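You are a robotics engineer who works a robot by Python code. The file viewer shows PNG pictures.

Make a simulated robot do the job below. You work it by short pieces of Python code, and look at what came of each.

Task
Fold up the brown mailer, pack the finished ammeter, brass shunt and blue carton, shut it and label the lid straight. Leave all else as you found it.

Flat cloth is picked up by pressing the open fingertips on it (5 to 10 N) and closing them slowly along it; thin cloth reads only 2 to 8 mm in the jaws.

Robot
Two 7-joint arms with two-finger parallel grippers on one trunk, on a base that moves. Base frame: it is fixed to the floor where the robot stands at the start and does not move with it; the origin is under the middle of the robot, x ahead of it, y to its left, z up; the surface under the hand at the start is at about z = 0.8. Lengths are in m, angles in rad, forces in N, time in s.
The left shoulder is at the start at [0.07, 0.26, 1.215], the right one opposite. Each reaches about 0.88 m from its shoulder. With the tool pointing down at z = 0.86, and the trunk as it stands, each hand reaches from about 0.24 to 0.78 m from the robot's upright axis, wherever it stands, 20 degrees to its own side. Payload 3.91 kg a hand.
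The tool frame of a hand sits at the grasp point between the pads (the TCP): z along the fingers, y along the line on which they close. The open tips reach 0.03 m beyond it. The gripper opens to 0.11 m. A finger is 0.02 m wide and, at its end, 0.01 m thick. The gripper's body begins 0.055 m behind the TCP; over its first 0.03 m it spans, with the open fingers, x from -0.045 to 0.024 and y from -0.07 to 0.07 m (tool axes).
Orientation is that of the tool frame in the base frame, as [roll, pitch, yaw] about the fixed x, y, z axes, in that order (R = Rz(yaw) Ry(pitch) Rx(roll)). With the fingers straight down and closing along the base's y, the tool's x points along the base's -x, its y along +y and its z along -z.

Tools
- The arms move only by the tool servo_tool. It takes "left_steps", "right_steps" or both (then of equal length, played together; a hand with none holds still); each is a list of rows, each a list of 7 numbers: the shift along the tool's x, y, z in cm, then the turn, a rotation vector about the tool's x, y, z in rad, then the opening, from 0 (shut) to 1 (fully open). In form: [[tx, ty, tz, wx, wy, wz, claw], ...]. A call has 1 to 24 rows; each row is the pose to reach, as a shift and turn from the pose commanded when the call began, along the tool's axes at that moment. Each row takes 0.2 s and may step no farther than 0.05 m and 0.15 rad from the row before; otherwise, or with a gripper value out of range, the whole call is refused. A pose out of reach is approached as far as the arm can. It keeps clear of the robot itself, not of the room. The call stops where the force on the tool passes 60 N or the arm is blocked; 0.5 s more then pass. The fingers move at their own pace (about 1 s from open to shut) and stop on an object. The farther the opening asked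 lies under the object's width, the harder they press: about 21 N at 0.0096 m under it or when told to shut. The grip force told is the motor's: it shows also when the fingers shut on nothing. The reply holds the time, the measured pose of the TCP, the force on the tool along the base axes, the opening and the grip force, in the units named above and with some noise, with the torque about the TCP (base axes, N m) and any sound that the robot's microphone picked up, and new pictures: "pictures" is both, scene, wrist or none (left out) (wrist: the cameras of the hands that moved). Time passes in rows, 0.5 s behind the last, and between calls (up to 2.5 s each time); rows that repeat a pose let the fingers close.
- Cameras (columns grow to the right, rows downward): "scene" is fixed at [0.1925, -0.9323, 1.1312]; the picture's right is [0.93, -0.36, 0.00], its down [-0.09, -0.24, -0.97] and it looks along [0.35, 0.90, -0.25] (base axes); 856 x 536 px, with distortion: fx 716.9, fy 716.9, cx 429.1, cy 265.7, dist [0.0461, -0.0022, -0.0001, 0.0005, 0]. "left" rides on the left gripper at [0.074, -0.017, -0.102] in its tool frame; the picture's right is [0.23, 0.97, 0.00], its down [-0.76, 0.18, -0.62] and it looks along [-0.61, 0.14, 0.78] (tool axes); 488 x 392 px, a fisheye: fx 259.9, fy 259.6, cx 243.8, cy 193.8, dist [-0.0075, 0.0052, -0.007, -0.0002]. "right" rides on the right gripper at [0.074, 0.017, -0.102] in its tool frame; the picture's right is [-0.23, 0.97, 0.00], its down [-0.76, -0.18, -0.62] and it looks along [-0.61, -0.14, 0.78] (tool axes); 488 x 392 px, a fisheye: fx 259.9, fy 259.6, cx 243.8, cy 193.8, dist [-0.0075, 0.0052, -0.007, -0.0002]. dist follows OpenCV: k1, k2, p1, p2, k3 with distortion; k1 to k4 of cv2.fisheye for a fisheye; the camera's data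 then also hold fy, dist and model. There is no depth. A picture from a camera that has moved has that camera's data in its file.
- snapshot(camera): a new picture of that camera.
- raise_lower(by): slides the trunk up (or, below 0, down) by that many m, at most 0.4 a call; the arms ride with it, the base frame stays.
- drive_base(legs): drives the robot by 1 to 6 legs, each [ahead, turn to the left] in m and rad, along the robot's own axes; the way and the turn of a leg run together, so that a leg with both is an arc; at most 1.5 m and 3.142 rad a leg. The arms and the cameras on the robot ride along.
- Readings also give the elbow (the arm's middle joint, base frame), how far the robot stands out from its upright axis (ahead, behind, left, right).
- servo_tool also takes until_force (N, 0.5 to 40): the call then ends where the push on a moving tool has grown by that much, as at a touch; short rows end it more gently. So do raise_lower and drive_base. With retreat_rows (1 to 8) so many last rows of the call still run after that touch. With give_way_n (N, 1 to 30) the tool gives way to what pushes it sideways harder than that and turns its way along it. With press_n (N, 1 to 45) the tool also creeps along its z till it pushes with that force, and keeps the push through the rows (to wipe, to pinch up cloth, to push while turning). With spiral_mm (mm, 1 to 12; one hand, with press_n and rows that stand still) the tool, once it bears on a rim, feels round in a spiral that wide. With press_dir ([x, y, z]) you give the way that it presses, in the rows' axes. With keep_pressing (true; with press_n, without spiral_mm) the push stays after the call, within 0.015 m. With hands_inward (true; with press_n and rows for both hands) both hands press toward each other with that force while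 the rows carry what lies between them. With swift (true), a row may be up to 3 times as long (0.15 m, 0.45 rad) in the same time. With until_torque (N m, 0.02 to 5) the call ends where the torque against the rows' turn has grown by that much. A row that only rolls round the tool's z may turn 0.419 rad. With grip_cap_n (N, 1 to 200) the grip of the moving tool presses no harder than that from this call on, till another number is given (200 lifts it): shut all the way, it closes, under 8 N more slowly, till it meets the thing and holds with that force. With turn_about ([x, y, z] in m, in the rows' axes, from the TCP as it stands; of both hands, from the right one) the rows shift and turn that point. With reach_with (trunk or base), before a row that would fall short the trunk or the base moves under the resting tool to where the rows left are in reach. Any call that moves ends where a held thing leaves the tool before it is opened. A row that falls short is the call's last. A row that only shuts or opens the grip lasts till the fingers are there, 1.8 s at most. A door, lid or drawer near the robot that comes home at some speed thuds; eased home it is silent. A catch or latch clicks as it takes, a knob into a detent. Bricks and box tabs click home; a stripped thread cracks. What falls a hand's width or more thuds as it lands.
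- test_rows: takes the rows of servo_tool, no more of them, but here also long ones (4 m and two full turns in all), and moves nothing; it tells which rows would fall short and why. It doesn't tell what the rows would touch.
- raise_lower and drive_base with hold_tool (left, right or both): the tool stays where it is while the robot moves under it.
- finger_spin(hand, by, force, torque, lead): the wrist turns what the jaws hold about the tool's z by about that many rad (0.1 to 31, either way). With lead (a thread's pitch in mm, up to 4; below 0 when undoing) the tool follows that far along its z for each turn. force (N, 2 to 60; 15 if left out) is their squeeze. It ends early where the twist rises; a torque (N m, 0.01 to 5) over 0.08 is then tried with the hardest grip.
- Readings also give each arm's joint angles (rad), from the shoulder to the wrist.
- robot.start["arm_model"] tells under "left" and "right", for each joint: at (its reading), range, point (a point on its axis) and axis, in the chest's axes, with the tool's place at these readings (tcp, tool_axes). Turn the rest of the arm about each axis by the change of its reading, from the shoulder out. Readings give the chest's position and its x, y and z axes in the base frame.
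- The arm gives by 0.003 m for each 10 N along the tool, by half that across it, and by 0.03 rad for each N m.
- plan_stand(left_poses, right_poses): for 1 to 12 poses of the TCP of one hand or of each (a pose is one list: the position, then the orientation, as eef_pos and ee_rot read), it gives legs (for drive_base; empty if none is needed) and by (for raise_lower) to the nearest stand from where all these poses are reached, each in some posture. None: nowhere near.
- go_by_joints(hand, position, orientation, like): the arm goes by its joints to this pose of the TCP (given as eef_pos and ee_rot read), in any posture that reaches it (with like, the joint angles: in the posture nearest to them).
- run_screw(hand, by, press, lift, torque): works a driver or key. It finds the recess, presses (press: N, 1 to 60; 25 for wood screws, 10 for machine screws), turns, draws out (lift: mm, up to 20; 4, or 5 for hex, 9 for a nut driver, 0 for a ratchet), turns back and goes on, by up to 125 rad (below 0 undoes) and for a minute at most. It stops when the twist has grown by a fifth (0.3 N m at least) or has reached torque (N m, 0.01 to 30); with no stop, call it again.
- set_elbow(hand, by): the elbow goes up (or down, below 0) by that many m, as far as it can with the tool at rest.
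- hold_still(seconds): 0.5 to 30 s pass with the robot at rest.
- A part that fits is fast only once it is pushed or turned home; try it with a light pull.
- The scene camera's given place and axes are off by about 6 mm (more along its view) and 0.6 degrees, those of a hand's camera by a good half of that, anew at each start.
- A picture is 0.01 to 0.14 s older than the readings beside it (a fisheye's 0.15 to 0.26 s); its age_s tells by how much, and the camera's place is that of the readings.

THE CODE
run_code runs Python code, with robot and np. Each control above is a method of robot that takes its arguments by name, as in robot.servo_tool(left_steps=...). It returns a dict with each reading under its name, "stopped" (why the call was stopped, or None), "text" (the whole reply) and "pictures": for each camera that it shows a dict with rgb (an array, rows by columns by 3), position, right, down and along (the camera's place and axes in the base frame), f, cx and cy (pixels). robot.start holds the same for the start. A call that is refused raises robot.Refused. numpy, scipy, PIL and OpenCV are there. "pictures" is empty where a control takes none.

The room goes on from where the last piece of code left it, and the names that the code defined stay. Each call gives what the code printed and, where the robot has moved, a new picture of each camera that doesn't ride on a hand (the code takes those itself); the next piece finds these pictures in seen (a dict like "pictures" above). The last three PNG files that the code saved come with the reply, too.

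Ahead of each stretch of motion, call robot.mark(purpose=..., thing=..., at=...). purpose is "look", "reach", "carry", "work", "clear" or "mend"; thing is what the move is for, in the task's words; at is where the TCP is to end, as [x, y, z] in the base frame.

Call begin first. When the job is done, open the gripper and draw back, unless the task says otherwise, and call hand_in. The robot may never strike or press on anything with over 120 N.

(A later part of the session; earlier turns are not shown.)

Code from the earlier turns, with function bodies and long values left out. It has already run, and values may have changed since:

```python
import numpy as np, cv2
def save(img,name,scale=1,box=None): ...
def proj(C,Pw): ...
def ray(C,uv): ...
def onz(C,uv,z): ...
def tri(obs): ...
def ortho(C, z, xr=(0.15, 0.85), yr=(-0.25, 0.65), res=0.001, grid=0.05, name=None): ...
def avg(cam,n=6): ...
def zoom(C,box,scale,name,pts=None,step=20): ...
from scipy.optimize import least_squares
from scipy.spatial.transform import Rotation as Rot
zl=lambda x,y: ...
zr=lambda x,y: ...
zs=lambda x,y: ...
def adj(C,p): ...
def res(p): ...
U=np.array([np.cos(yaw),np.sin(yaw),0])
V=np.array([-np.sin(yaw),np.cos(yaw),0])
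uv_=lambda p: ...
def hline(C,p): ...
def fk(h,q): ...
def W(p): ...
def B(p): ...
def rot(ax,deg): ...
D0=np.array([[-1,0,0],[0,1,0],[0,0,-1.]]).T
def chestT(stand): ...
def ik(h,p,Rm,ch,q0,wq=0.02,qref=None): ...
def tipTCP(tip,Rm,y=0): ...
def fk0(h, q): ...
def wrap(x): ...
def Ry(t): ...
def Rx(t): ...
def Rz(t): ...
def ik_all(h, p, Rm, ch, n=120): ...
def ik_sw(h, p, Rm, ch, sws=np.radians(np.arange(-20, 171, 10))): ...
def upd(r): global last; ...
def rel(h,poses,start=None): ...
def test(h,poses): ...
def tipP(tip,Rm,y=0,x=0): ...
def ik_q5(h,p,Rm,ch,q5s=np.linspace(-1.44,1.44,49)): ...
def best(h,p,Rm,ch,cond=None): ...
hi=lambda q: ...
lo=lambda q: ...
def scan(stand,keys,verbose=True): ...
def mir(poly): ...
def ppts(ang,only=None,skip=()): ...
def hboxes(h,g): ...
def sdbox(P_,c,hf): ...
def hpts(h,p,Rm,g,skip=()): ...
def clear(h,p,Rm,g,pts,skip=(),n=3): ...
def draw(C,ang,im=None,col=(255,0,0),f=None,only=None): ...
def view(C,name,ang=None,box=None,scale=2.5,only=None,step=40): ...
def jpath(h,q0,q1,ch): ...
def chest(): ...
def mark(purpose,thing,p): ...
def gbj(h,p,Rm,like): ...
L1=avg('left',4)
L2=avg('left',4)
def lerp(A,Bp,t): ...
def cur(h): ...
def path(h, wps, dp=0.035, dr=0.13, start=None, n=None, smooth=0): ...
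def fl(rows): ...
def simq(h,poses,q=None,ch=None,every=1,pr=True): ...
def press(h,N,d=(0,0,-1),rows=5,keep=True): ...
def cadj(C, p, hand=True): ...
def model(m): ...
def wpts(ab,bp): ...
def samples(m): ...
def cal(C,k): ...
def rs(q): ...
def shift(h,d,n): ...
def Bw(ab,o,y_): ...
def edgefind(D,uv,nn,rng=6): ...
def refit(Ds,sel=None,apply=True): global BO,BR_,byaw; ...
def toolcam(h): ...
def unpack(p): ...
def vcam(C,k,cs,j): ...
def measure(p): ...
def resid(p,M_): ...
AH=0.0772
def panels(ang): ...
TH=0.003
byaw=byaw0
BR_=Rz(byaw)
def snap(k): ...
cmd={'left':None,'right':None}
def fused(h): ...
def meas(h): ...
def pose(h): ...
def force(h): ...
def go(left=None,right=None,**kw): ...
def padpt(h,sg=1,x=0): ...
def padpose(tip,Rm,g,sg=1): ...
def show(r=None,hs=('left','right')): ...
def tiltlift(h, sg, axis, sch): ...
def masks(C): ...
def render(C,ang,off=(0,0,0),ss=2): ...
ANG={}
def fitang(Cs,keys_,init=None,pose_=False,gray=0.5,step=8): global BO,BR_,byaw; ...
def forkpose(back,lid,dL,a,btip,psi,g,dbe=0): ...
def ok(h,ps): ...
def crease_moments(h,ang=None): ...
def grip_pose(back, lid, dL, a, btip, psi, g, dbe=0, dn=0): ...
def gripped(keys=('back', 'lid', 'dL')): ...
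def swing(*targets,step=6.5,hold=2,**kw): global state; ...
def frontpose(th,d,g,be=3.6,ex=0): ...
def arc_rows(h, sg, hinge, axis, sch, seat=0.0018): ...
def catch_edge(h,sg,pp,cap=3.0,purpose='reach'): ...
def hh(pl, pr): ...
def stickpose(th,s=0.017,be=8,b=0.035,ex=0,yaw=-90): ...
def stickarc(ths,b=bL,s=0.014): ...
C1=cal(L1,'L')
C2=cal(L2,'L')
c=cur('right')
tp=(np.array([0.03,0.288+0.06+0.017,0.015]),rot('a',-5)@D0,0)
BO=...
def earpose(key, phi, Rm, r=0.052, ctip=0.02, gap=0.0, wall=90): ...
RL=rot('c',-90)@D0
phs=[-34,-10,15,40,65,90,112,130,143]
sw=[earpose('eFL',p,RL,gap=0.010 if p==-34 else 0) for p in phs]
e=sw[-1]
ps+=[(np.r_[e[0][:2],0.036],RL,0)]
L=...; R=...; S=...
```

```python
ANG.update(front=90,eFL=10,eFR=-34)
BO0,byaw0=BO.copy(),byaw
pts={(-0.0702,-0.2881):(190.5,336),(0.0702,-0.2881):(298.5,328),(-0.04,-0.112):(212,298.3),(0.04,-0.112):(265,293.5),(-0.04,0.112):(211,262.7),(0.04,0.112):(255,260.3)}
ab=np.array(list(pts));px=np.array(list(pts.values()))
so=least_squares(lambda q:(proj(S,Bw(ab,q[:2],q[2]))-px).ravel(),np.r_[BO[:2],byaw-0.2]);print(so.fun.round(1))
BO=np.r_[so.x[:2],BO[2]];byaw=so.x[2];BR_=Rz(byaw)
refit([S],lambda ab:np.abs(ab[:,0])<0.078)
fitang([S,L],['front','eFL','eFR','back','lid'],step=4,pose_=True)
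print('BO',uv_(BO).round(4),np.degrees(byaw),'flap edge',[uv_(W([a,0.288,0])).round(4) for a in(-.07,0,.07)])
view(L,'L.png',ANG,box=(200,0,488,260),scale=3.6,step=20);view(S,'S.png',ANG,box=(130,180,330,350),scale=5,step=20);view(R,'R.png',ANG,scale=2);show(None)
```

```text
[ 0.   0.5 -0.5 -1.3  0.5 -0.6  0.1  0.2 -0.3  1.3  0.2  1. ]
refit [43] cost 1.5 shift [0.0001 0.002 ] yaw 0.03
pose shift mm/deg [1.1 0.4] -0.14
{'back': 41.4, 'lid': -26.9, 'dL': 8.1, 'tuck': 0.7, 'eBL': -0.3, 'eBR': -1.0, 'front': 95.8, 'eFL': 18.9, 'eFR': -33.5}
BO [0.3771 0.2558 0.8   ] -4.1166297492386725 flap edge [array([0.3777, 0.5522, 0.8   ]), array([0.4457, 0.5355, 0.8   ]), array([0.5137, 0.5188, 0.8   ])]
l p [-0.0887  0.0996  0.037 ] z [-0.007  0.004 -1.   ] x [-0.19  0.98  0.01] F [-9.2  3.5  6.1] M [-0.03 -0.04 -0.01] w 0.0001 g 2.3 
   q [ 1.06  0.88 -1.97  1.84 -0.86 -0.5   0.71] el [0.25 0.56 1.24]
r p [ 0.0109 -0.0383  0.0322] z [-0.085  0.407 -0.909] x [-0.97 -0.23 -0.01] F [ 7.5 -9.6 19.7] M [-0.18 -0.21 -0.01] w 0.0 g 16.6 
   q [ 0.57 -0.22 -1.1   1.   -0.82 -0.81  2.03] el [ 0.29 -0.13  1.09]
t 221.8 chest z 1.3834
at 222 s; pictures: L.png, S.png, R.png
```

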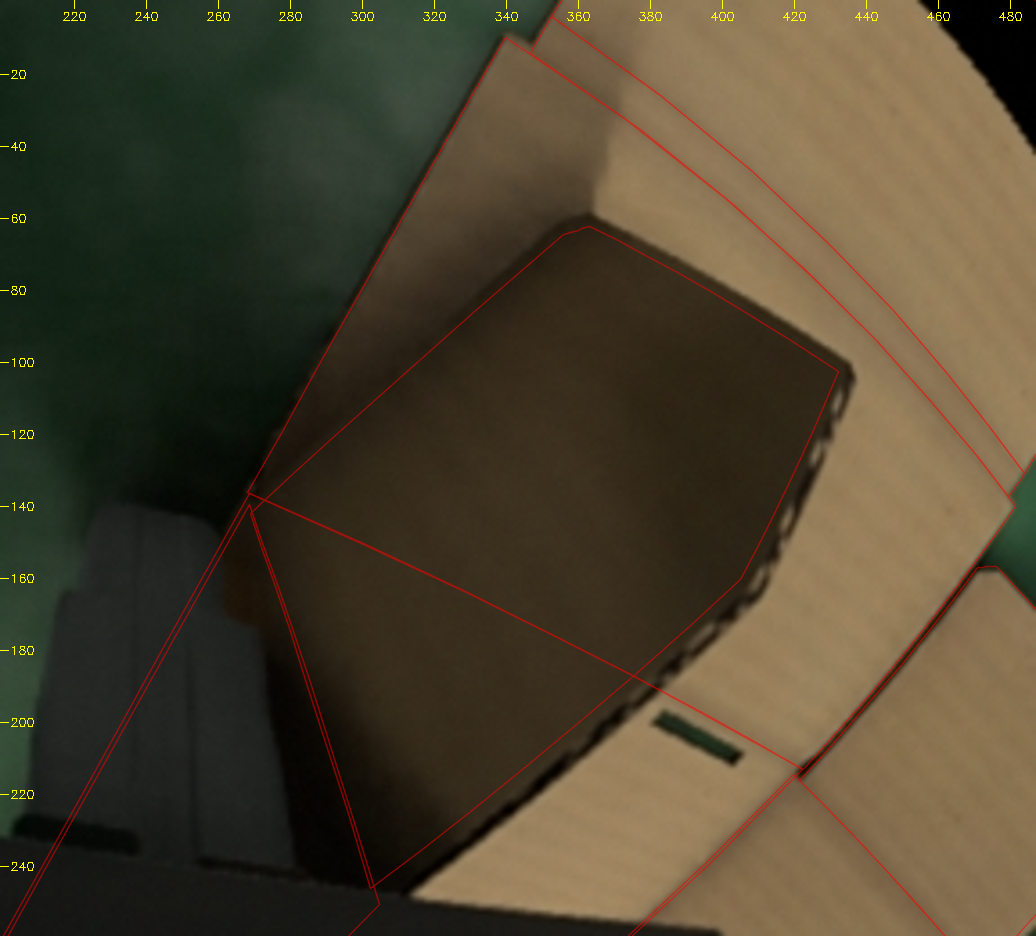

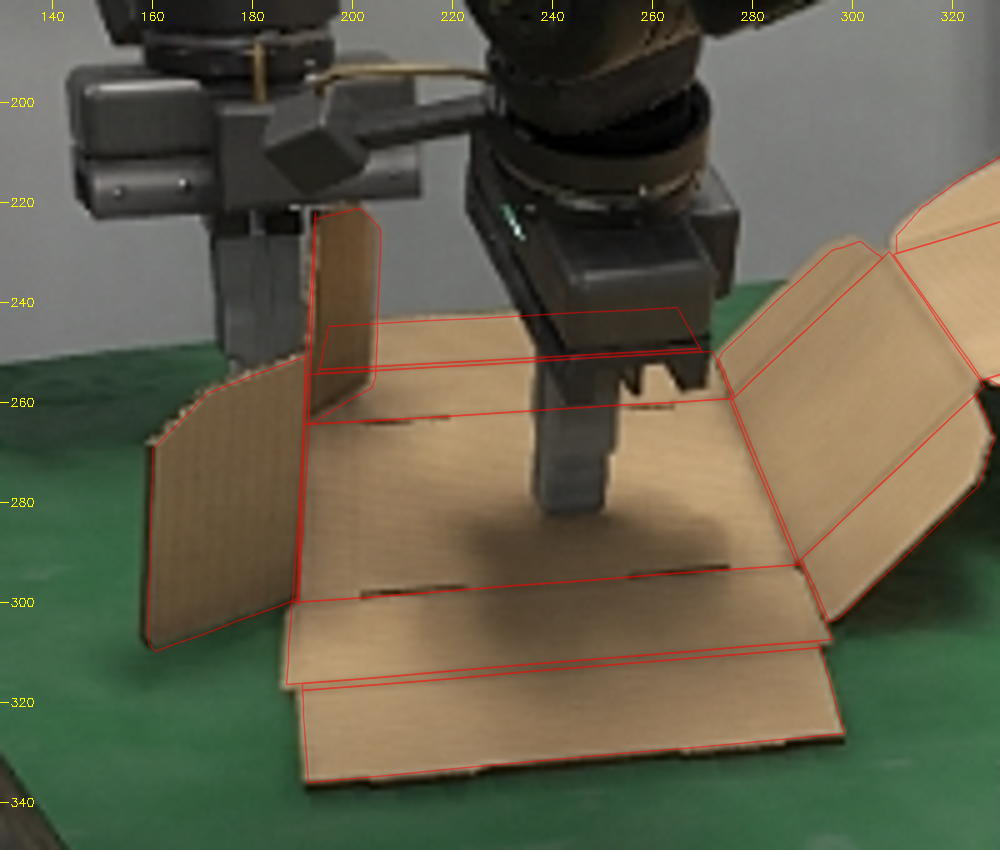

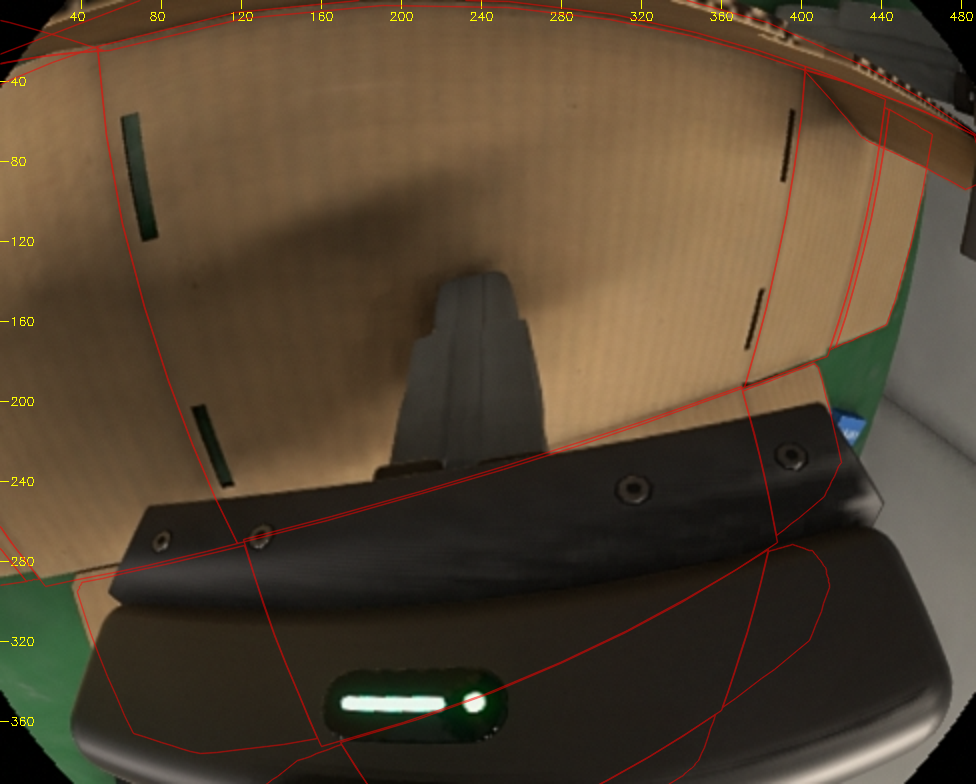

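```python
def lean(da,db):
    # body leans by da degrees toward +a and db toward +b
    v=np.array([-db,da,0.]);return Rot.from_rotvec(np.radians(v)).as_matrix()
def earsweep(key,phs,R0,ln=12,c0=0.009):
    sa=-1 if key[1]=='F' else 1;sb=1 if key[2]=='L' else -1;out=[]
    for p in phs:
        t=np.radians(np.clip(p,0,90));k=np.interp(p,[-40,70,135],[ln,ln*0.8,0])
        Rm=lean(sa*k*np.cos(t),sb*k*np.sin(t))@R0
        out.append(earpose(key,p,Rm,r=0.055,ctip=float(np.interp(p,[0,60,143],[c0,c0+0.005,c0+0.005]))))
    return out
r=press('right',45,rows=3)
cmd['left']=None
sw=earsweep('eFL',[-32,-15,0,15,30,45],RL)
c=cur('left')
ps=path('left',[(c[0]+[-0.022,0.008,0.002],c[1],0),sw[0]],dp=0.02,smooth=1)
print(lean(-12,0)@[0,0,1],[clear('left',*q,ppts({**ANG,'front':90,'eFL':-15}),n=1) for q in ps+sw[1:2]])
if ok('left',ps+sw[1:]):
    mark('mend','brown mailer',sw[0][0]);r=go(left=ps);show(r)
    L=snap('L');S=snap('S');R=snap('R')
    fitang([S,L],['front','eFL'],{'front':90,'eFL':-5},step=5,pose_=True)
    view(L,'L.png',ANG,scale=2);view(S,'S.png',ANG,box=(130,180,330,350),scale=5,step=20)
```

```text
[-0.20791169  0.          0.9781476 ] [[(0.0068, 'body', 'front')], [(0.0096, 'body', 'front')], [(0.014, 'body', 'front')], [(0.0187, 'tip+', 'eFL')], [(0.0029, 'tip+', 'eFL')]]
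  > stops so far: 1
l p [-0.13    0.1498  0.0377] z [ 0.203 -0.005 -0.979] x [-0.    1.   -0.01] F [-0.5 -0.3  0.6] M [ 0.02 -0.02 -0.01] w 0.0001 g 2.1 
   q [ 0.94  1.15 -2.    1.92 -0.4  -0.56  0.11] el [0.16 0.61 1.27]
r p [ 0.013  -0.0366  0.0335] z [-0.083  0.41  -0.908] x [-0.97 -0.24 -0.02] F [ 1.  -0.4  6.4] M [ 0.02 -0.02 -0.04] w 0.0 g 16.3 
   q [ 0.57 -0.22 -1.1   1.01 -0.82 -0.81  2.03] el [ 0.29 -0.13  1.09]
t 224.6 chest z 1.3827
pose shift mm/deg [1.2 0.9] -0.52
{'back': 41.4, 'lid': -26.9, 'dL': 8.1, 'tuck': 0.7, 'eBL': -0.3, 'eBR': -1.0, 'front': 91.5, 'eFL': 6.4, 'eFR': -33.5}
at 225 s; pictures: scene, L.png, S.png
```

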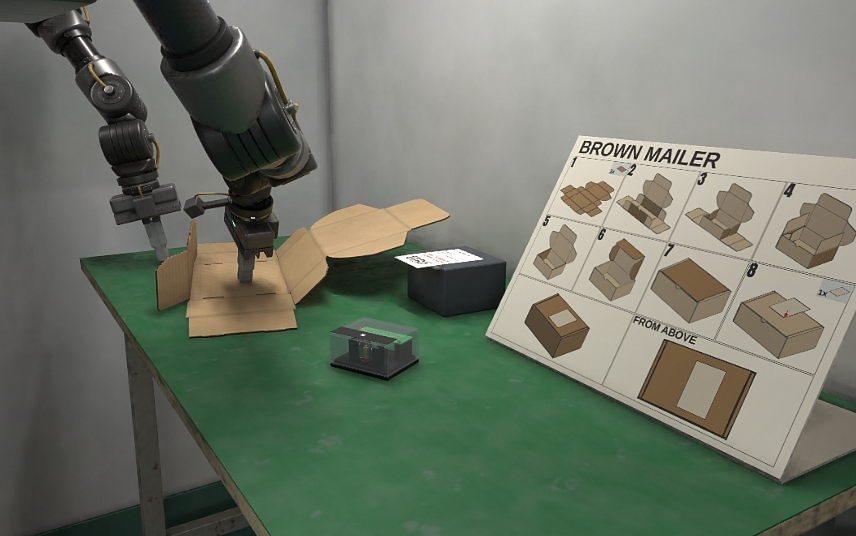

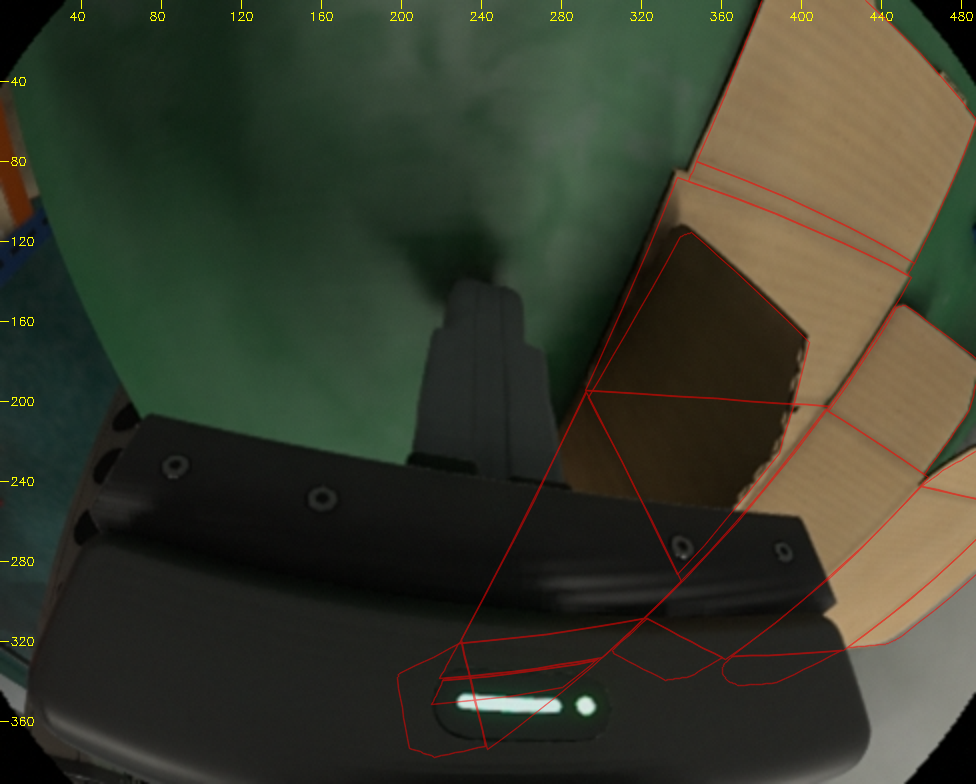

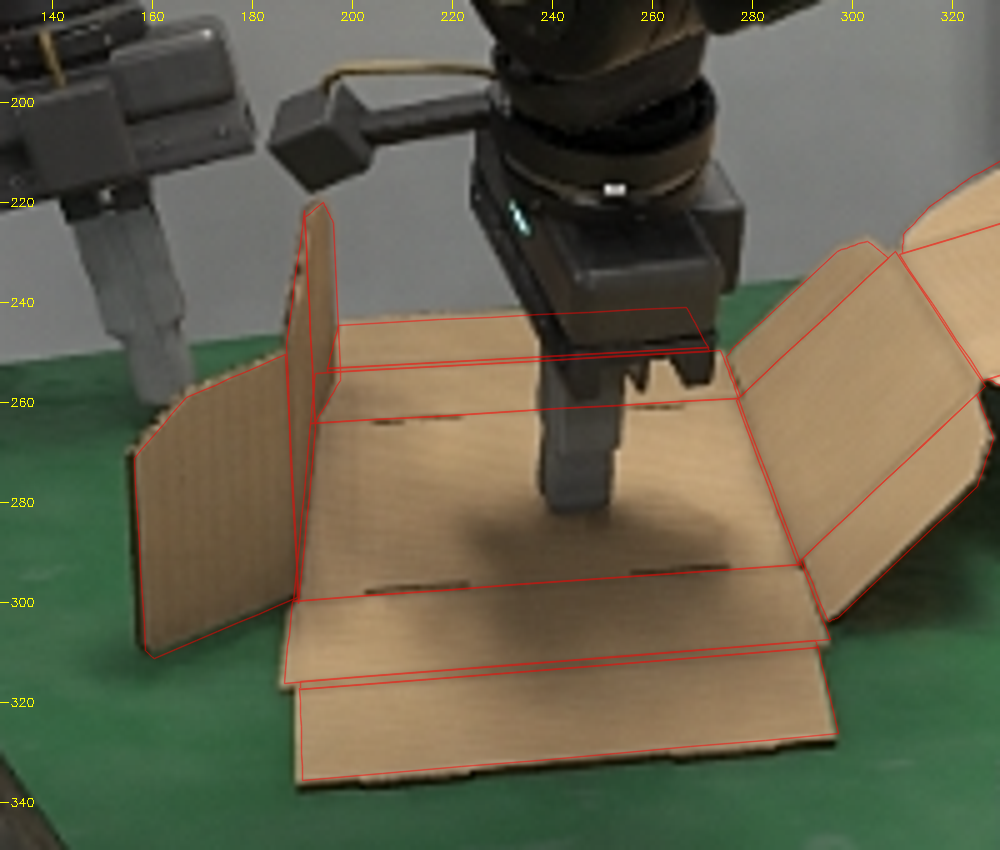

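```python
cmd['right']=None
r=press('right',35,rows=4);show(r,['right'])
sw=earsweep('eFL',[-12,2,16,30,45],RL)
if r['stopped'] is None and ok('left',sw):
    mark('work','brown mailer',sw[-1][0]);r=go(left=sw[:2]);r=go(left=sw[2:],until_force=7);show(r)
    L=snap('L');S=snap('S');R=snap('R')
    fitang([S,L],['front','eFL'],{'front':90,'eFL':40},step=5,pose_=True)
    view(L,'L.png',ANG,scale=2);view(S,'S.png',ANG,box=(130,180,330,350),scale=5,step=20)
```

```text
> right_still pressing with: 35
  > stops so far: 1
r p [ 0.0117 -0.0383  0.0311] z [-0.086  0.421 -0.903] x [-0.97 -0.24 -0.02] F [ 2.1 -7.1 36.5] M [-0.06  0.04  0.1 ] w 0.0 g 16.8 
   q [ 0.58 -0.22 -1.13  0.99 -0.8  -0.78  2.03] el [ 0.29 -0.13  1.09]
t 225.7 chest z 1.3849
  > right_still pressing with: 35
  > stops so far: 1
l p [-0.0552  0.1699  0.0424] z [ 0.126 -0.12  -0.985] x [ 0.    0.99 -0.12] F [-1.9  0.7 -0.6] M [-0.02  0.07 -0.01] w 0.0001 g 2.2 
   q [ 1.08  1.01 -1.96  1.65 -0.62 -0.21  0.2 ] el [0.22 0.59 1.27]
r p [ 0.0119 -0.0381  0.0313] z [-0.087  0.419 -0.904] x [-0.97 -0.25 -0.02] F [ 2.1 -7.5 35.3] M [-0.07  0.08  0.07] w 0.0 g 16.5 
   q [ 0.58 -0.22 -1.13  0.99 -0.8  -0.78  2.03] el [ 0.29 -0.13  1.09]
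t 229.3 chest z 1.3844
pose shift mm/deg [1.8 1.9] -0.46
{'back': 41.4, 'lid': -26.9, 'dL': 8.1, 'tuck': 0.7, 'eBL': -0.3, 'eBR': -1.0, 'front': 90.3, 'eFL': 41.6, 'eFR': -33.5}
at 229 s; pictures: scene, L.png, S.png
```

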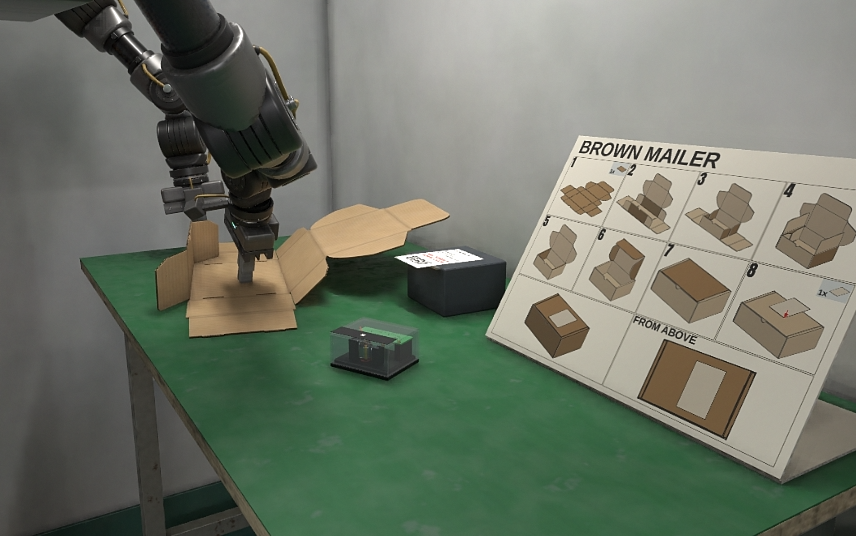

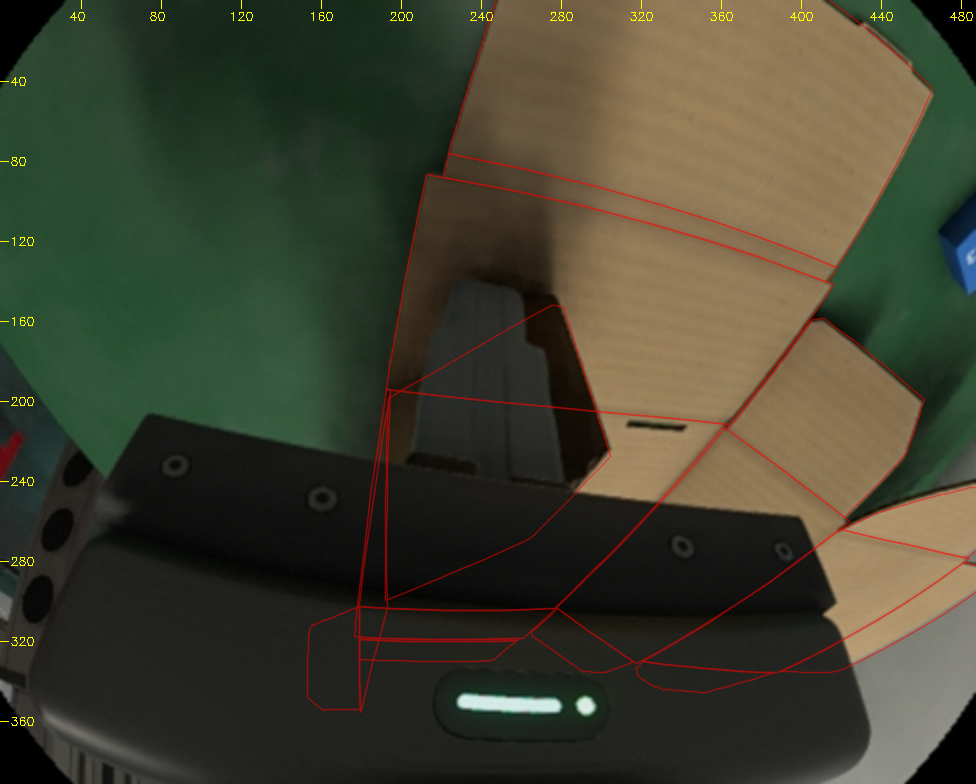

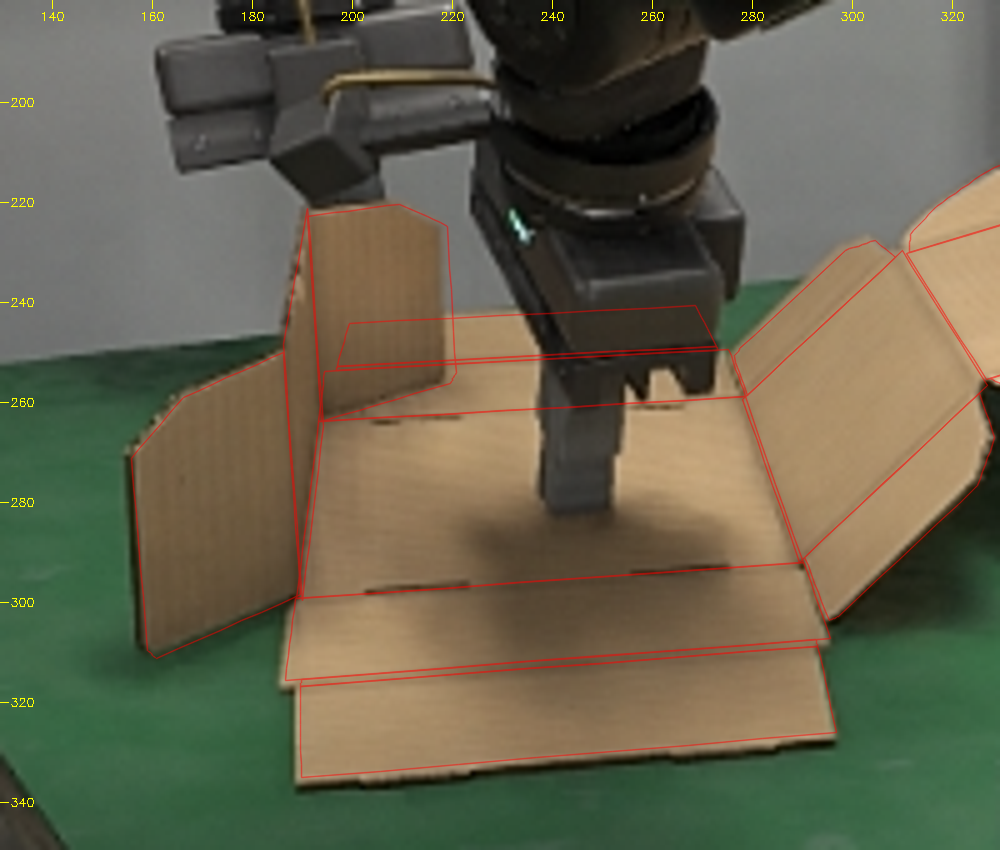

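```python
sw=earsweep('eFL',[62,80,98,115,130,143],RL)
e=sw[-1];ps=sw+[(np.r_[e[0][:2],0.0345],RL,0)]
print([hh(q,cur('right'))[0] for q in ps])
if ok('left',ps):
    mark('work','brown mailer',ps[-1][0]);r=go(left=ps);show(r,['left'])
    r=press('left',20,rows=4);show(r)
    L=snap('L');S=snap('S');R=snap('R')
    refit([S],lambda ab:np.abs(ab[:,0])<0.078)
    fitang([S,L],['front','eFL'],{'front':90,'eFL':143},step=3)
    view(L,'L.png',ANG,scale=2);view(S,'S.png',ANG,box=(130,180,330,350),scale=5,step=20)
```

```text
[0.1235, 0.1022, 0.0802, 0.0622, 0.0468, 0.0362, 0.0362]
  > right_still pressing with: 35
  > stops so far: 1
l p [-0.0305  0.0803  0.0351] z [ 0.  0. -1.] x [0. 1. 0.] F [1.7 0.5 0.5] M [-0.02 -0.01  0.01] w 0.0001 g 2.9 
   q [ 1.11  0.73 -1.97  1.7  -0.89 -0.41  0.55] el [0.29 0.52 1.24]
t 231.4 chest z 1.3833
  > left_still pressing with: 20
  > right_still pressing with: 35
  > stops so far: 1
l p [-0.0305  0.0791  0.0333] z [ 0.001  0.002 -1.   ] x [0. 1. 0.] F [-1.2  1.8 20.1] M [ 0.03  0.06 -0.03] w 0.0001 g 2.6 
   q [ 1.11  0.73 -1.97  1.69 -0.89 -0.41  0.54] el [0.29 0.52 1.24]
r p [ 0.01   -0.0398  0.0313] z [-0.086  0.42  -0.903] x [-0.97 -0.25 -0.03] F [ 3.6 -5.6 34.4] M [-0.03 -0.    0.04] w 0.0 g 16.9 
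   q [ 0.58 -0.22 -1.13  0.99 -0.8  -0.78  2.03] el [ 0.29 -0.13  1.08]
t 232.3 chest z 1.3831
refit [47] cost 1.7 shift [-0.0012 -0.0043] yaw 0.07
{'back': 41.4, 'lid': -26.9, 'dL': 8.1, 'tuck': 0.7, 'eBL': -0.3, 'eBR': -1.0, 'front': 88.0, 'eFL': 140.6, 'eFR': -33.5}
at 232 s; pictures: scene, L.png, S.png
```

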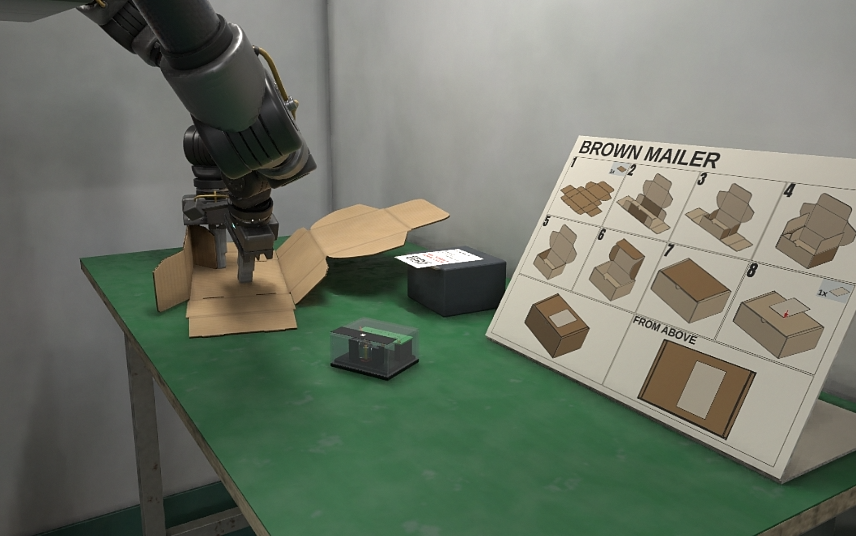

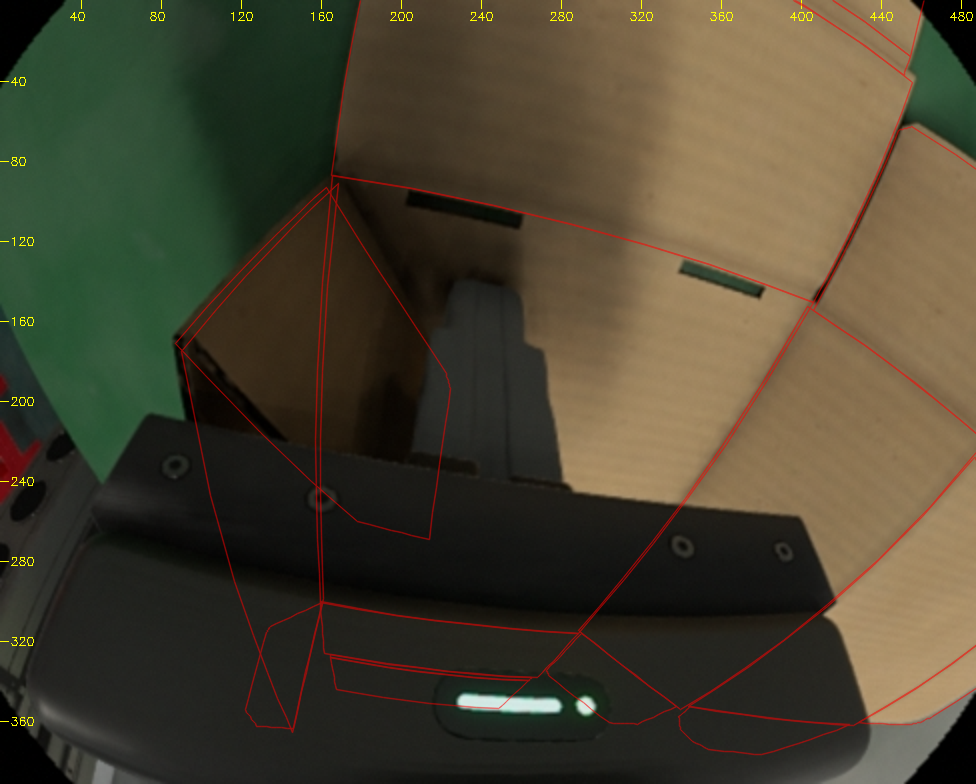

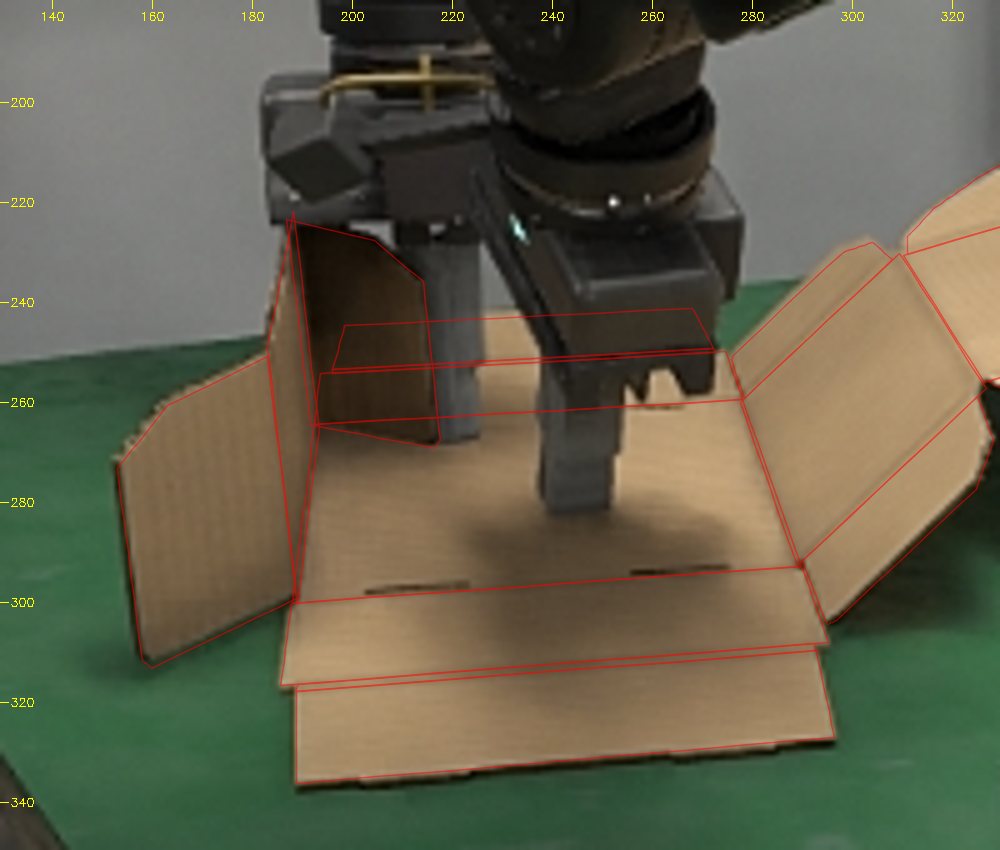

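```python
tg=0.352*U+0.290*V;d=BR_.T@(np.r_[tg[:2],BO[2]]-BO);d[2]=0;dy=np.radians(6.5)-byaw;print(d,np.degrees(dy))
cmd['left']=cmd['right']=None
def rigid(h,d,dy,n):
    c=cur(h);return [(Rz(dy*s)@c[0]+d*s,Rz(dy*s)@c[1],c[2]) for s in np.linspace(0,1,n+1)[1:]]
pl=[cur('left')]*2+rigid('left',d*1.05,dy*1.1,7);pr=[cur('right')]*2+rigid('right',d*1.05,dy*1.1,7)
if ok('left',pl) and ok('right',pr):
    mark('mend','brown mailer',pl[-1][0])
    r=go(left=pl,right=pr,press_n=16,keep_pressing=True);show(r)
    BO=BO+BR_@d;byaw+=dy;BR_=Rz(byaw)
    L=snap('L');S=snap('S');R=snap('R')
    fitang([S,R,L],['front'],pose_=True)
    refit([S],lambda ab:np.abs(ab[:,0])<0.078)
    fitang([S],['front','eFR','back','lid'],step=4)
    print('BO',uv_(BO).round(4),np.degrees(byaw),'flap edge',[uv_(W([a,0.288,0])).round(4) for a in(-.07,0,.07)])
    view(L,'L.png',ANG,scale=2);view(R,'R.png',ANG,scale=2);view(S,'S.png',ANG,box=(100,150,460,400),scale=3,step=20);show(None)
```

```text
[-0.03468186  0.02818192  0.        ] 11.526317633160097
TEST: right hand would fall short: row 7, 8, 9 (row 7: the arm would meet the robot's body; short by 0.007 m and 0.035 rad; the last pose is in reach with the trunk moved by -0.1 m; with reach_with the robot looks for a place from which the rows are in reach)
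at 232 s; pictures: scene
```

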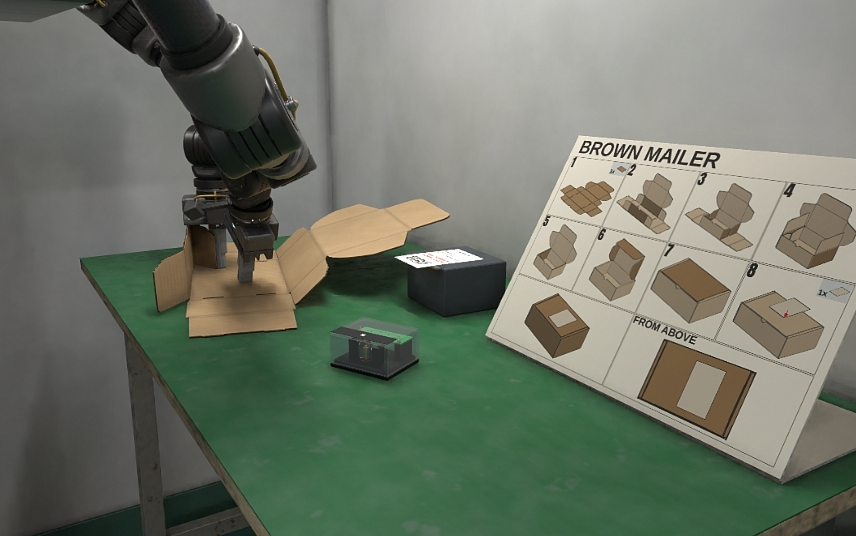

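```python
BOs,byaws=BO.copy(),byaw
def setbox(o,y):
    global BO,byaw,BR_
    BO=np.array(o,float);byaw=y;BR_=Rz(y)
def testall(h,wps,name=''):
    r=robot.test_rows(**{h+'_steps':fl(rel(h,wps))});print(name,r['text'][:260])
for (uu,vv,yy) in((0.38,0.256,-5),(0.37,0.29,0),(0.352,0.29,6.5)):
    setbox(np.r_[(uu*U+vv*V)[:2],BOs[2]],np.radians(yy));print(uu,vv,yy)
    for nm,R0 in(('cam robot',D0),('cam right',rot('c',90)@D0),('cam 45',rot('c',45)@D0)):
        sw=earsweep('eFR',[-36,0,45,90,120,143],R0);c=cur('right')
        testall('right',[(c[0]+[0,-0.01,0.09],c[1],0),(sw[0][0]+[0,0,0.09],sw[0][1],0)]+sw,nm)
setbox(BOs,byaws)
```

```text
0.38 0.256 -5
cam robot right hand would fall short: row 2, 3, 4, 5, 7, 8 (row 2: joint 5, 7 at its end (1 is at the shoulder); short by 0.108 m and 0.349 rad; no clear posture reaches the last pose from here; it does with the tool turned by [0.262, -0.017, 0.0] rad about the base ax
cam right right hand would fall short: row 2, 3, 4, 7, 8 (row 2: the arm would meet the robot's body; short by 0.061 m and 0.506 rad; no clear posture reaches the last pose from here; it does with the tool turned by [0.209, 0.175, 0.0] rad about the base axes; with reac
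cam 45 right hand would fall short: row 2, 3, 4, 7, 8 (row 2: joint 5, 7 at its end (1 is at the shoulder); short by 0.077 m and 0.349 rad; no clear posture reaches the last pose from here; it does with the tool turned by [0.209, 0.175, 0.0] rad about the base axes; 
0.37 0.29 0
cam robot right hand would fall short: row 2, 3, 4, 6, 7, 8 (row 2: joint 5, 7 at its end (1 is at the shoulder); short by 0.099 m and 0.314 rad; no clear posture reaches the last pose from here; it does with the tool turned by [0.367, 0.367, -0.017] rad about the base 
cam right right hand would fall short: row 2, 3, 4, 5, 7, 8 (row 2: the arm would meet the robot's body; short by 0.072 m and 0.663 rad; no clear posture reaches the last pose from here; it does with the tool turned by [0.367, 0.367, -0.017] rad about the base axes; wit
cam 45 right hand would fall short: row 2, 3, 4, 7, 8 (row 2: the arm would meet the robot's body; short by 0.065 m and 0.332 rad; no clear posture reaches the last pose from here; it does with the tool turned by [0.367, 0.367, -0.017] rad about the base axes; with r
0.352 0.29 6.5
cam robot right hand would fall short: row 2, 3, 4, 7, 8 (row 2: joint 5, 7 at its end (1 is at the shoulder); short by 0.103 m and 0.297 rad; no clear posture reaches the last pose from here; it does with the tool turned by [0.524, 0.052, 0.0] rad about the base axes; 
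cam right right hand would fall short: row 2, 3, 4, 7, 8 (row 2: the arm would meet the robot's body; short by 0.059 m and 0.541 rad; no clear posture reaches the last pose from here; it does with the tool turned by [0.262, 0.035, 0.0] rad about the base axes; with reac
cam 45 right hand would fall short: row 2, 3, 4, 7, 8 (row 2: the arm would meet the robot's body; short by 0.056 m and 0.297 rad; no clear posture reaches the last pose from here; it does with the tool turned by [0.332, 0.401, -0.017] rad about the base axes; with r
at 232 s; pictures: scene
```

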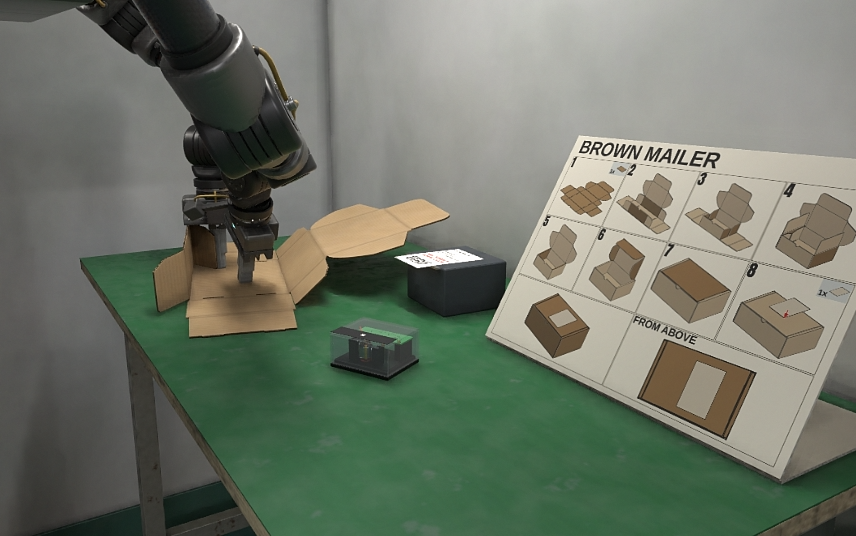

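```python
cp,cR=chest(); hd0=np.arctan2(cR[1,0],cR[0,0]); print(cp,np.degrees(hd0),uv_(cp))
def earframe(key,phi,wall):
    sa=-1 if key[1]=='F' else 1;sb=1 if key[2]=='L' else -1;t=np.radians(phi);o=np.radians(wall)
    w=np.array([sa*np.cos(o),0,np.sin(o)]);nw=np.array([-sa*np.sin(o),0,np.cos(o)]);bb=np.array([0,sb,0.])
    return np.array([sa*AH,sb*0.1143,TH/2]),w,np.cos(t)*bb+np.sin(t)*nw,-np.sin(t)*bb+np.cos(t)*nw
def forkBR(phi,wall,s,r,yw,lb,la=0,g=0.55):
    o,w,e,n=earframe('eBR',phi,wall);Rm=lean(la,-lb)@rot('c',yw)@D0
    y=Rm[:,1]*np.sign(Rm[:,1]@n);tip=o+s*w+r*e-n*TH/2
    return (tip+y*(0.055*g)-Rm[:,2]*0.03,Rm,g)
RR=rot('c',90)@D0
def Rseqs():
    sw=earsweep('eFR',[-36,0,45,90,120,143],rot('c',45)@D0)
    A=[(sw[0][0]+[0,0,0.09],sw[0][1],0)]+sw+[(sw[-1][0]+[0,0,0.09],sw[-1][1],0)]
    f0=forkBR(0,41,0.05,0.06,90,35);Bq=[(f0[0]+[0,-0.03,0.07],f0[1],f0[2]),f0,forkBR(30,60,.035,.055,70,25),forkBR(90,50,.04,.055,0,3),forkBR(90,90,.045,.055,0,0,g=0),forkBR(125,90,.045,.055,-35,0,g=0)]
    return A,Bq
def Lseqs():
    sw=earsweep('eBL',[0,45,90,143],RL)
    A=[(sw[0][0]+[0,0.03,0.08],sw[0][1],0)]+sw
    Bq=[(np.array(p),Rm,0) for p,Rm in(([0,0.305,0.1],D0),([0,0.305,0.015],rot('a',-5)@D0),([0,0.25,0.14],D0),([0,0.14,0.19],D0),([0,0.10,0.13],D0),([0,0.113,0.04],D0))]
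    return A,Bq
def emu(ps,turn,back,dz):
    # the same poses as seen from a robot that has turned, backed off and lowered its trunk
    o0=np.r_[cp[:2],0];o1=o0-back*np.array([np.cos(hd0+turn),np.sin(hd0+turn),0])+[0,0,dz]
    return [(B(o0+Rz(-turn)@(W(p)-o1)),BR_.T@Rz(-turn)@BR_@Rm,g) for p,Rm,g in ps]
import re
def short(h,ps):
    t=robot.test_rows(**{h+'_steps':fl(rel(h,ps))})['text']
    if 'every row is in reach' in t:return 'ok'
    m=re.search(r'short: row ([\d, ]+) \(row \d+: ([^;(]*)',t);return m.group(1).replace(' ','')+' '+m.group(2)[:22] if m else t[:60]
setbox(np.r_[(0.37*U+0.29*V)[:2],BOs[2]],np.radians(3))
RA,RB=Rseqs();LA,LB=Lseqs()
for turn,back,dz in[(0.3,0,0),(0.3,0.08,0),(0.45,0,0),(0.45,0.08,0),(0.45,0.08,-0.06),(0.6,0.05,0),(0.6,0.05,-0.06),(0.6,0.12,-0.06)]:
    print(turn,back,dz,'|',short('right',emu(RA[1:],turn,back,dz)),'|',short('right',emu(RB,turn,back,dz)),'|',short('left',emu(LA,turn,back,dz)),'|',short('left',emu(LB,turn,back,dz)))
setbox(BOs,byaws)
```

```text
[-0.0044 -0.0049  1.3831] 14.39477167975709 [-0.0052 -0.0041  1.3831]
0.3 0 0 | 1,2 joint 5, 7 at its end  | 4,5,6 joint 5, 7 at its end  | 1,2 joint 3 at its end  | ok
0.3 0.08 0 | ok | ok | 1,2,3,4 joint 3 at its end  | 1,2,3 the arm is stretched
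0.45 0 0 | 1,2 joint 5, 7 at its end  | 4,5,6 joint 5, 7 at its end  | 1,2,3 joint 3 at its end  | 2,4,5,6 the arm is stretched
0.45 0.08 0 | ok | ok | 1,2,3,4,5 joint 3 at its end  | 1,2,3 the arm is stretched
0.45 0.08 -0.06 | 1,2 joint 5, 7 at its end  | 4,5,6 joint 5, 7 at its end  | 1,2,3,4 joint 3 at its end  | 1,2,3 joint 3 at its end 
0.6 0.05 0 | 1,2 joint 5, 7 at its end  | 4,5,6 joint 5, 7 at its end  | 1,2,3,4,5 joint 3 at its end  | 1,2,3 the arm is stretched
0.6 0.05 -0.06 | 1,2,3,7 joint 5, 7 at its end  | 4,5,6 joint 5, 7 at its end  | 1,2,3,4 joint 3 at its end  | 1,2,3 joint 3 at its end 
0.6 0.12 -0.06 | 1,2 joint 5, 7 at its end  | 4,5,6 joint 5, 7 at its end  | 1,2,3,4,5 joint 3 at its end  | 1,2,3,4,6 the arm is stretched
at 232 s; pictures: scene
```

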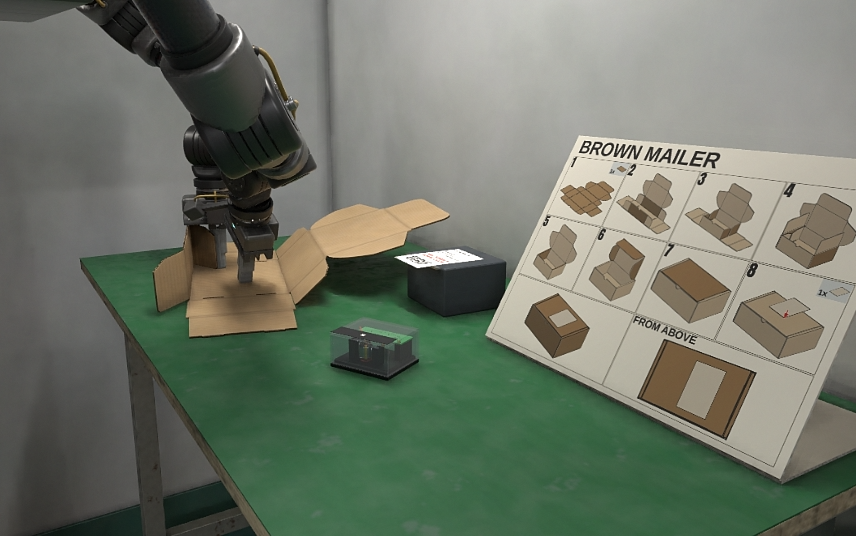

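```python
setbox(np.r_[(0.37*U+0.29*V)[:2],BOs[2]],np.radians(3))
def chS(turn,back,dz,side=0):
    h=hd0+turn;return cp+[0,0,dz]-back*np.array([np.cos(h),np.sin(h),0])+side*np.array([-np.sin(h),np.cos(h),0]),Rz(h)
def mg(h,ps,ch):
    o=[]
    for p,Rm,g in ps:
        b=best(h,p,Rm,ch,lambda q:q[1]>-0.08);o.append(b[1] if b else -1)
    return np.array(o)
res=[]
import itertools
for turn,back,dz in itertools.product((0.15,0.3,0.45,0.6),(0,0.05,0.1),(0,-0.07,-0.14,-0.2)):
    ch=chS(turn,back,dz)
    a,b,c_,d_=mg('right',RA[1:-1:2]+[RA[-2]],ch),mg('right',RB[1:],ch),mg('left',LA[1:],ch),mg('left',LB[1:],ch)
    res.append((min(a.min(),b.min(),c_.min(),d_.min()),turn,back,dz,a.round(2),b.round(2),c_.round(2),d_.round(2)))
for x in sorted(res,key=lambda x:-x[0]-0.1*np.mean(np.r_[x[4],x[5],x[6],x[7]]))[:16]: print(x[1:4],*x[4:])
setbox(BOs,byaws)
```

```text
(0.45, 0, -0.07) [0.01 0.19 0.09 0.04] [0.51 0.45 0.45 0.41 0.39] [-1.    0.37  0.48  0.45] [0.5  0.39 0.39 0.43 0.45]
(0.3, 0, 0) [ 0.26  0.41 -1.   -1.  ] [ 0.81  0.75  0.08  0.17 -1.  ] [0.34 0.5  0.56 0.51] [0.52 0.45 0.43 0.45 0.51]
(0.45, 0, 0) [0.23 0.39 0.21 0.21] [0.71 0.64 0.38 0.42 0.39] [-1.   -1.    0.51  0.47] [-1.    0.45  0.43  0.45  0.51]
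(0.45, 0, -0.2) [-1.    0.03  0.12  0.02] [0.19 0.18 0.46 0.43 0.39] [-1.    0.32  0.45  0.42] [0.35 0.33 0.39 0.39 0.41]
(0.3, 0, -0.07) [ 0.05  0.18 -1.   -1.  ] [ 0.62  0.57  0.27  0.15 -1.  ] [0.44 0.39 0.51 0.45] [0.51 0.39 0.39 0.42 0.45]
(0.45, 0.05, -0.07) [0.05 0.19 0.15 0.15] [0.64 0.59 0.39 0.42 0.37] [-1.   -1.    0.45  0.43] [-1.    0.35  0.39  0.41  0.45]
(0.45, 0, -0.14) [-1.    0.09  0.03 -1.  ] [0.32 0.29 0.45 0.42 0.39] [-1.    0.33  0.45  0.44] [0.41 0.36 0.39 0.4  0.44]
(0.45, 0.05, 0) [ 0.27  0.41  0.33 -1.  ] [0.84 0.77 0.32 0.35 0.36] [-1.   -1.    0.37  0.37] [-1.    0.51  0.41  0.45  0.45]
(0.45, 0.05, -0.14) [-1.    0.18  0.02  0.03] [0.48 0.45 0.45 0.43 0.39] [-1.    0.33  0.43  0.41] [-1.    0.33  0.37  0.39  0.42]
(0.6, 0, -0.14) [-1.    0.25  0.21  0.2 ] [0.21 0.16 0.45 0.42 0.43] [-1.   -1.    0.41  0.33] [0.37 0.33 0.39 0.42 0.43]
(0.6, 0, -0.2) [-1.    0.12  0.28  0.27] [0.08 0.05 0.45 0.4  0.45] [-1.   -1.    0.43  0.35] [0.39 0.33 0.39 0.42 0.41]
(0.45, 0.1, -0.07) [ 0.1   0.22  0.27 -1.  ] [0.8  0.69 0.28 0.36 0.33] [-1.   -1.    0.32  0.32] [-1.    0.44  0.34  0.39  0.39]
(0.45, 0.05, -0.2) [-1.    0.28 -1.   -1.  ] [0.36 0.35 0.45 0.44 0.39] [-1.    0.22  0.39  0.39] [0.4  0.27 0.33 0.39 0.39]
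(0.45, 0.1, -0.14) [-1.    0.03  0.15  0.09] [0.64 0.61 0.34 0.41 0.35] [-1.   -1.    0.36  0.34] [-1.    0.35  0.33  0.38  0.39]
(0.6, 0, -0.07) [-1.    0.3   0.12  0.08] [0.4  0.34 0.45 0.42 0.43] [-1.   -1.    0.35  0.27] [-1.    0.38  0.39  0.43  0.4 ]
(0.3, 0.05, -0.2) [-1.    0.06 -1.   -1.  ] [ 0.5   0.49  0.27  0.21 -1.  ] [0.26 0.27 0.42 0.39] [0.33 0.29 0.33 0.39 0.39]
at 232 s; pictures: none, as the robot has not moved
```

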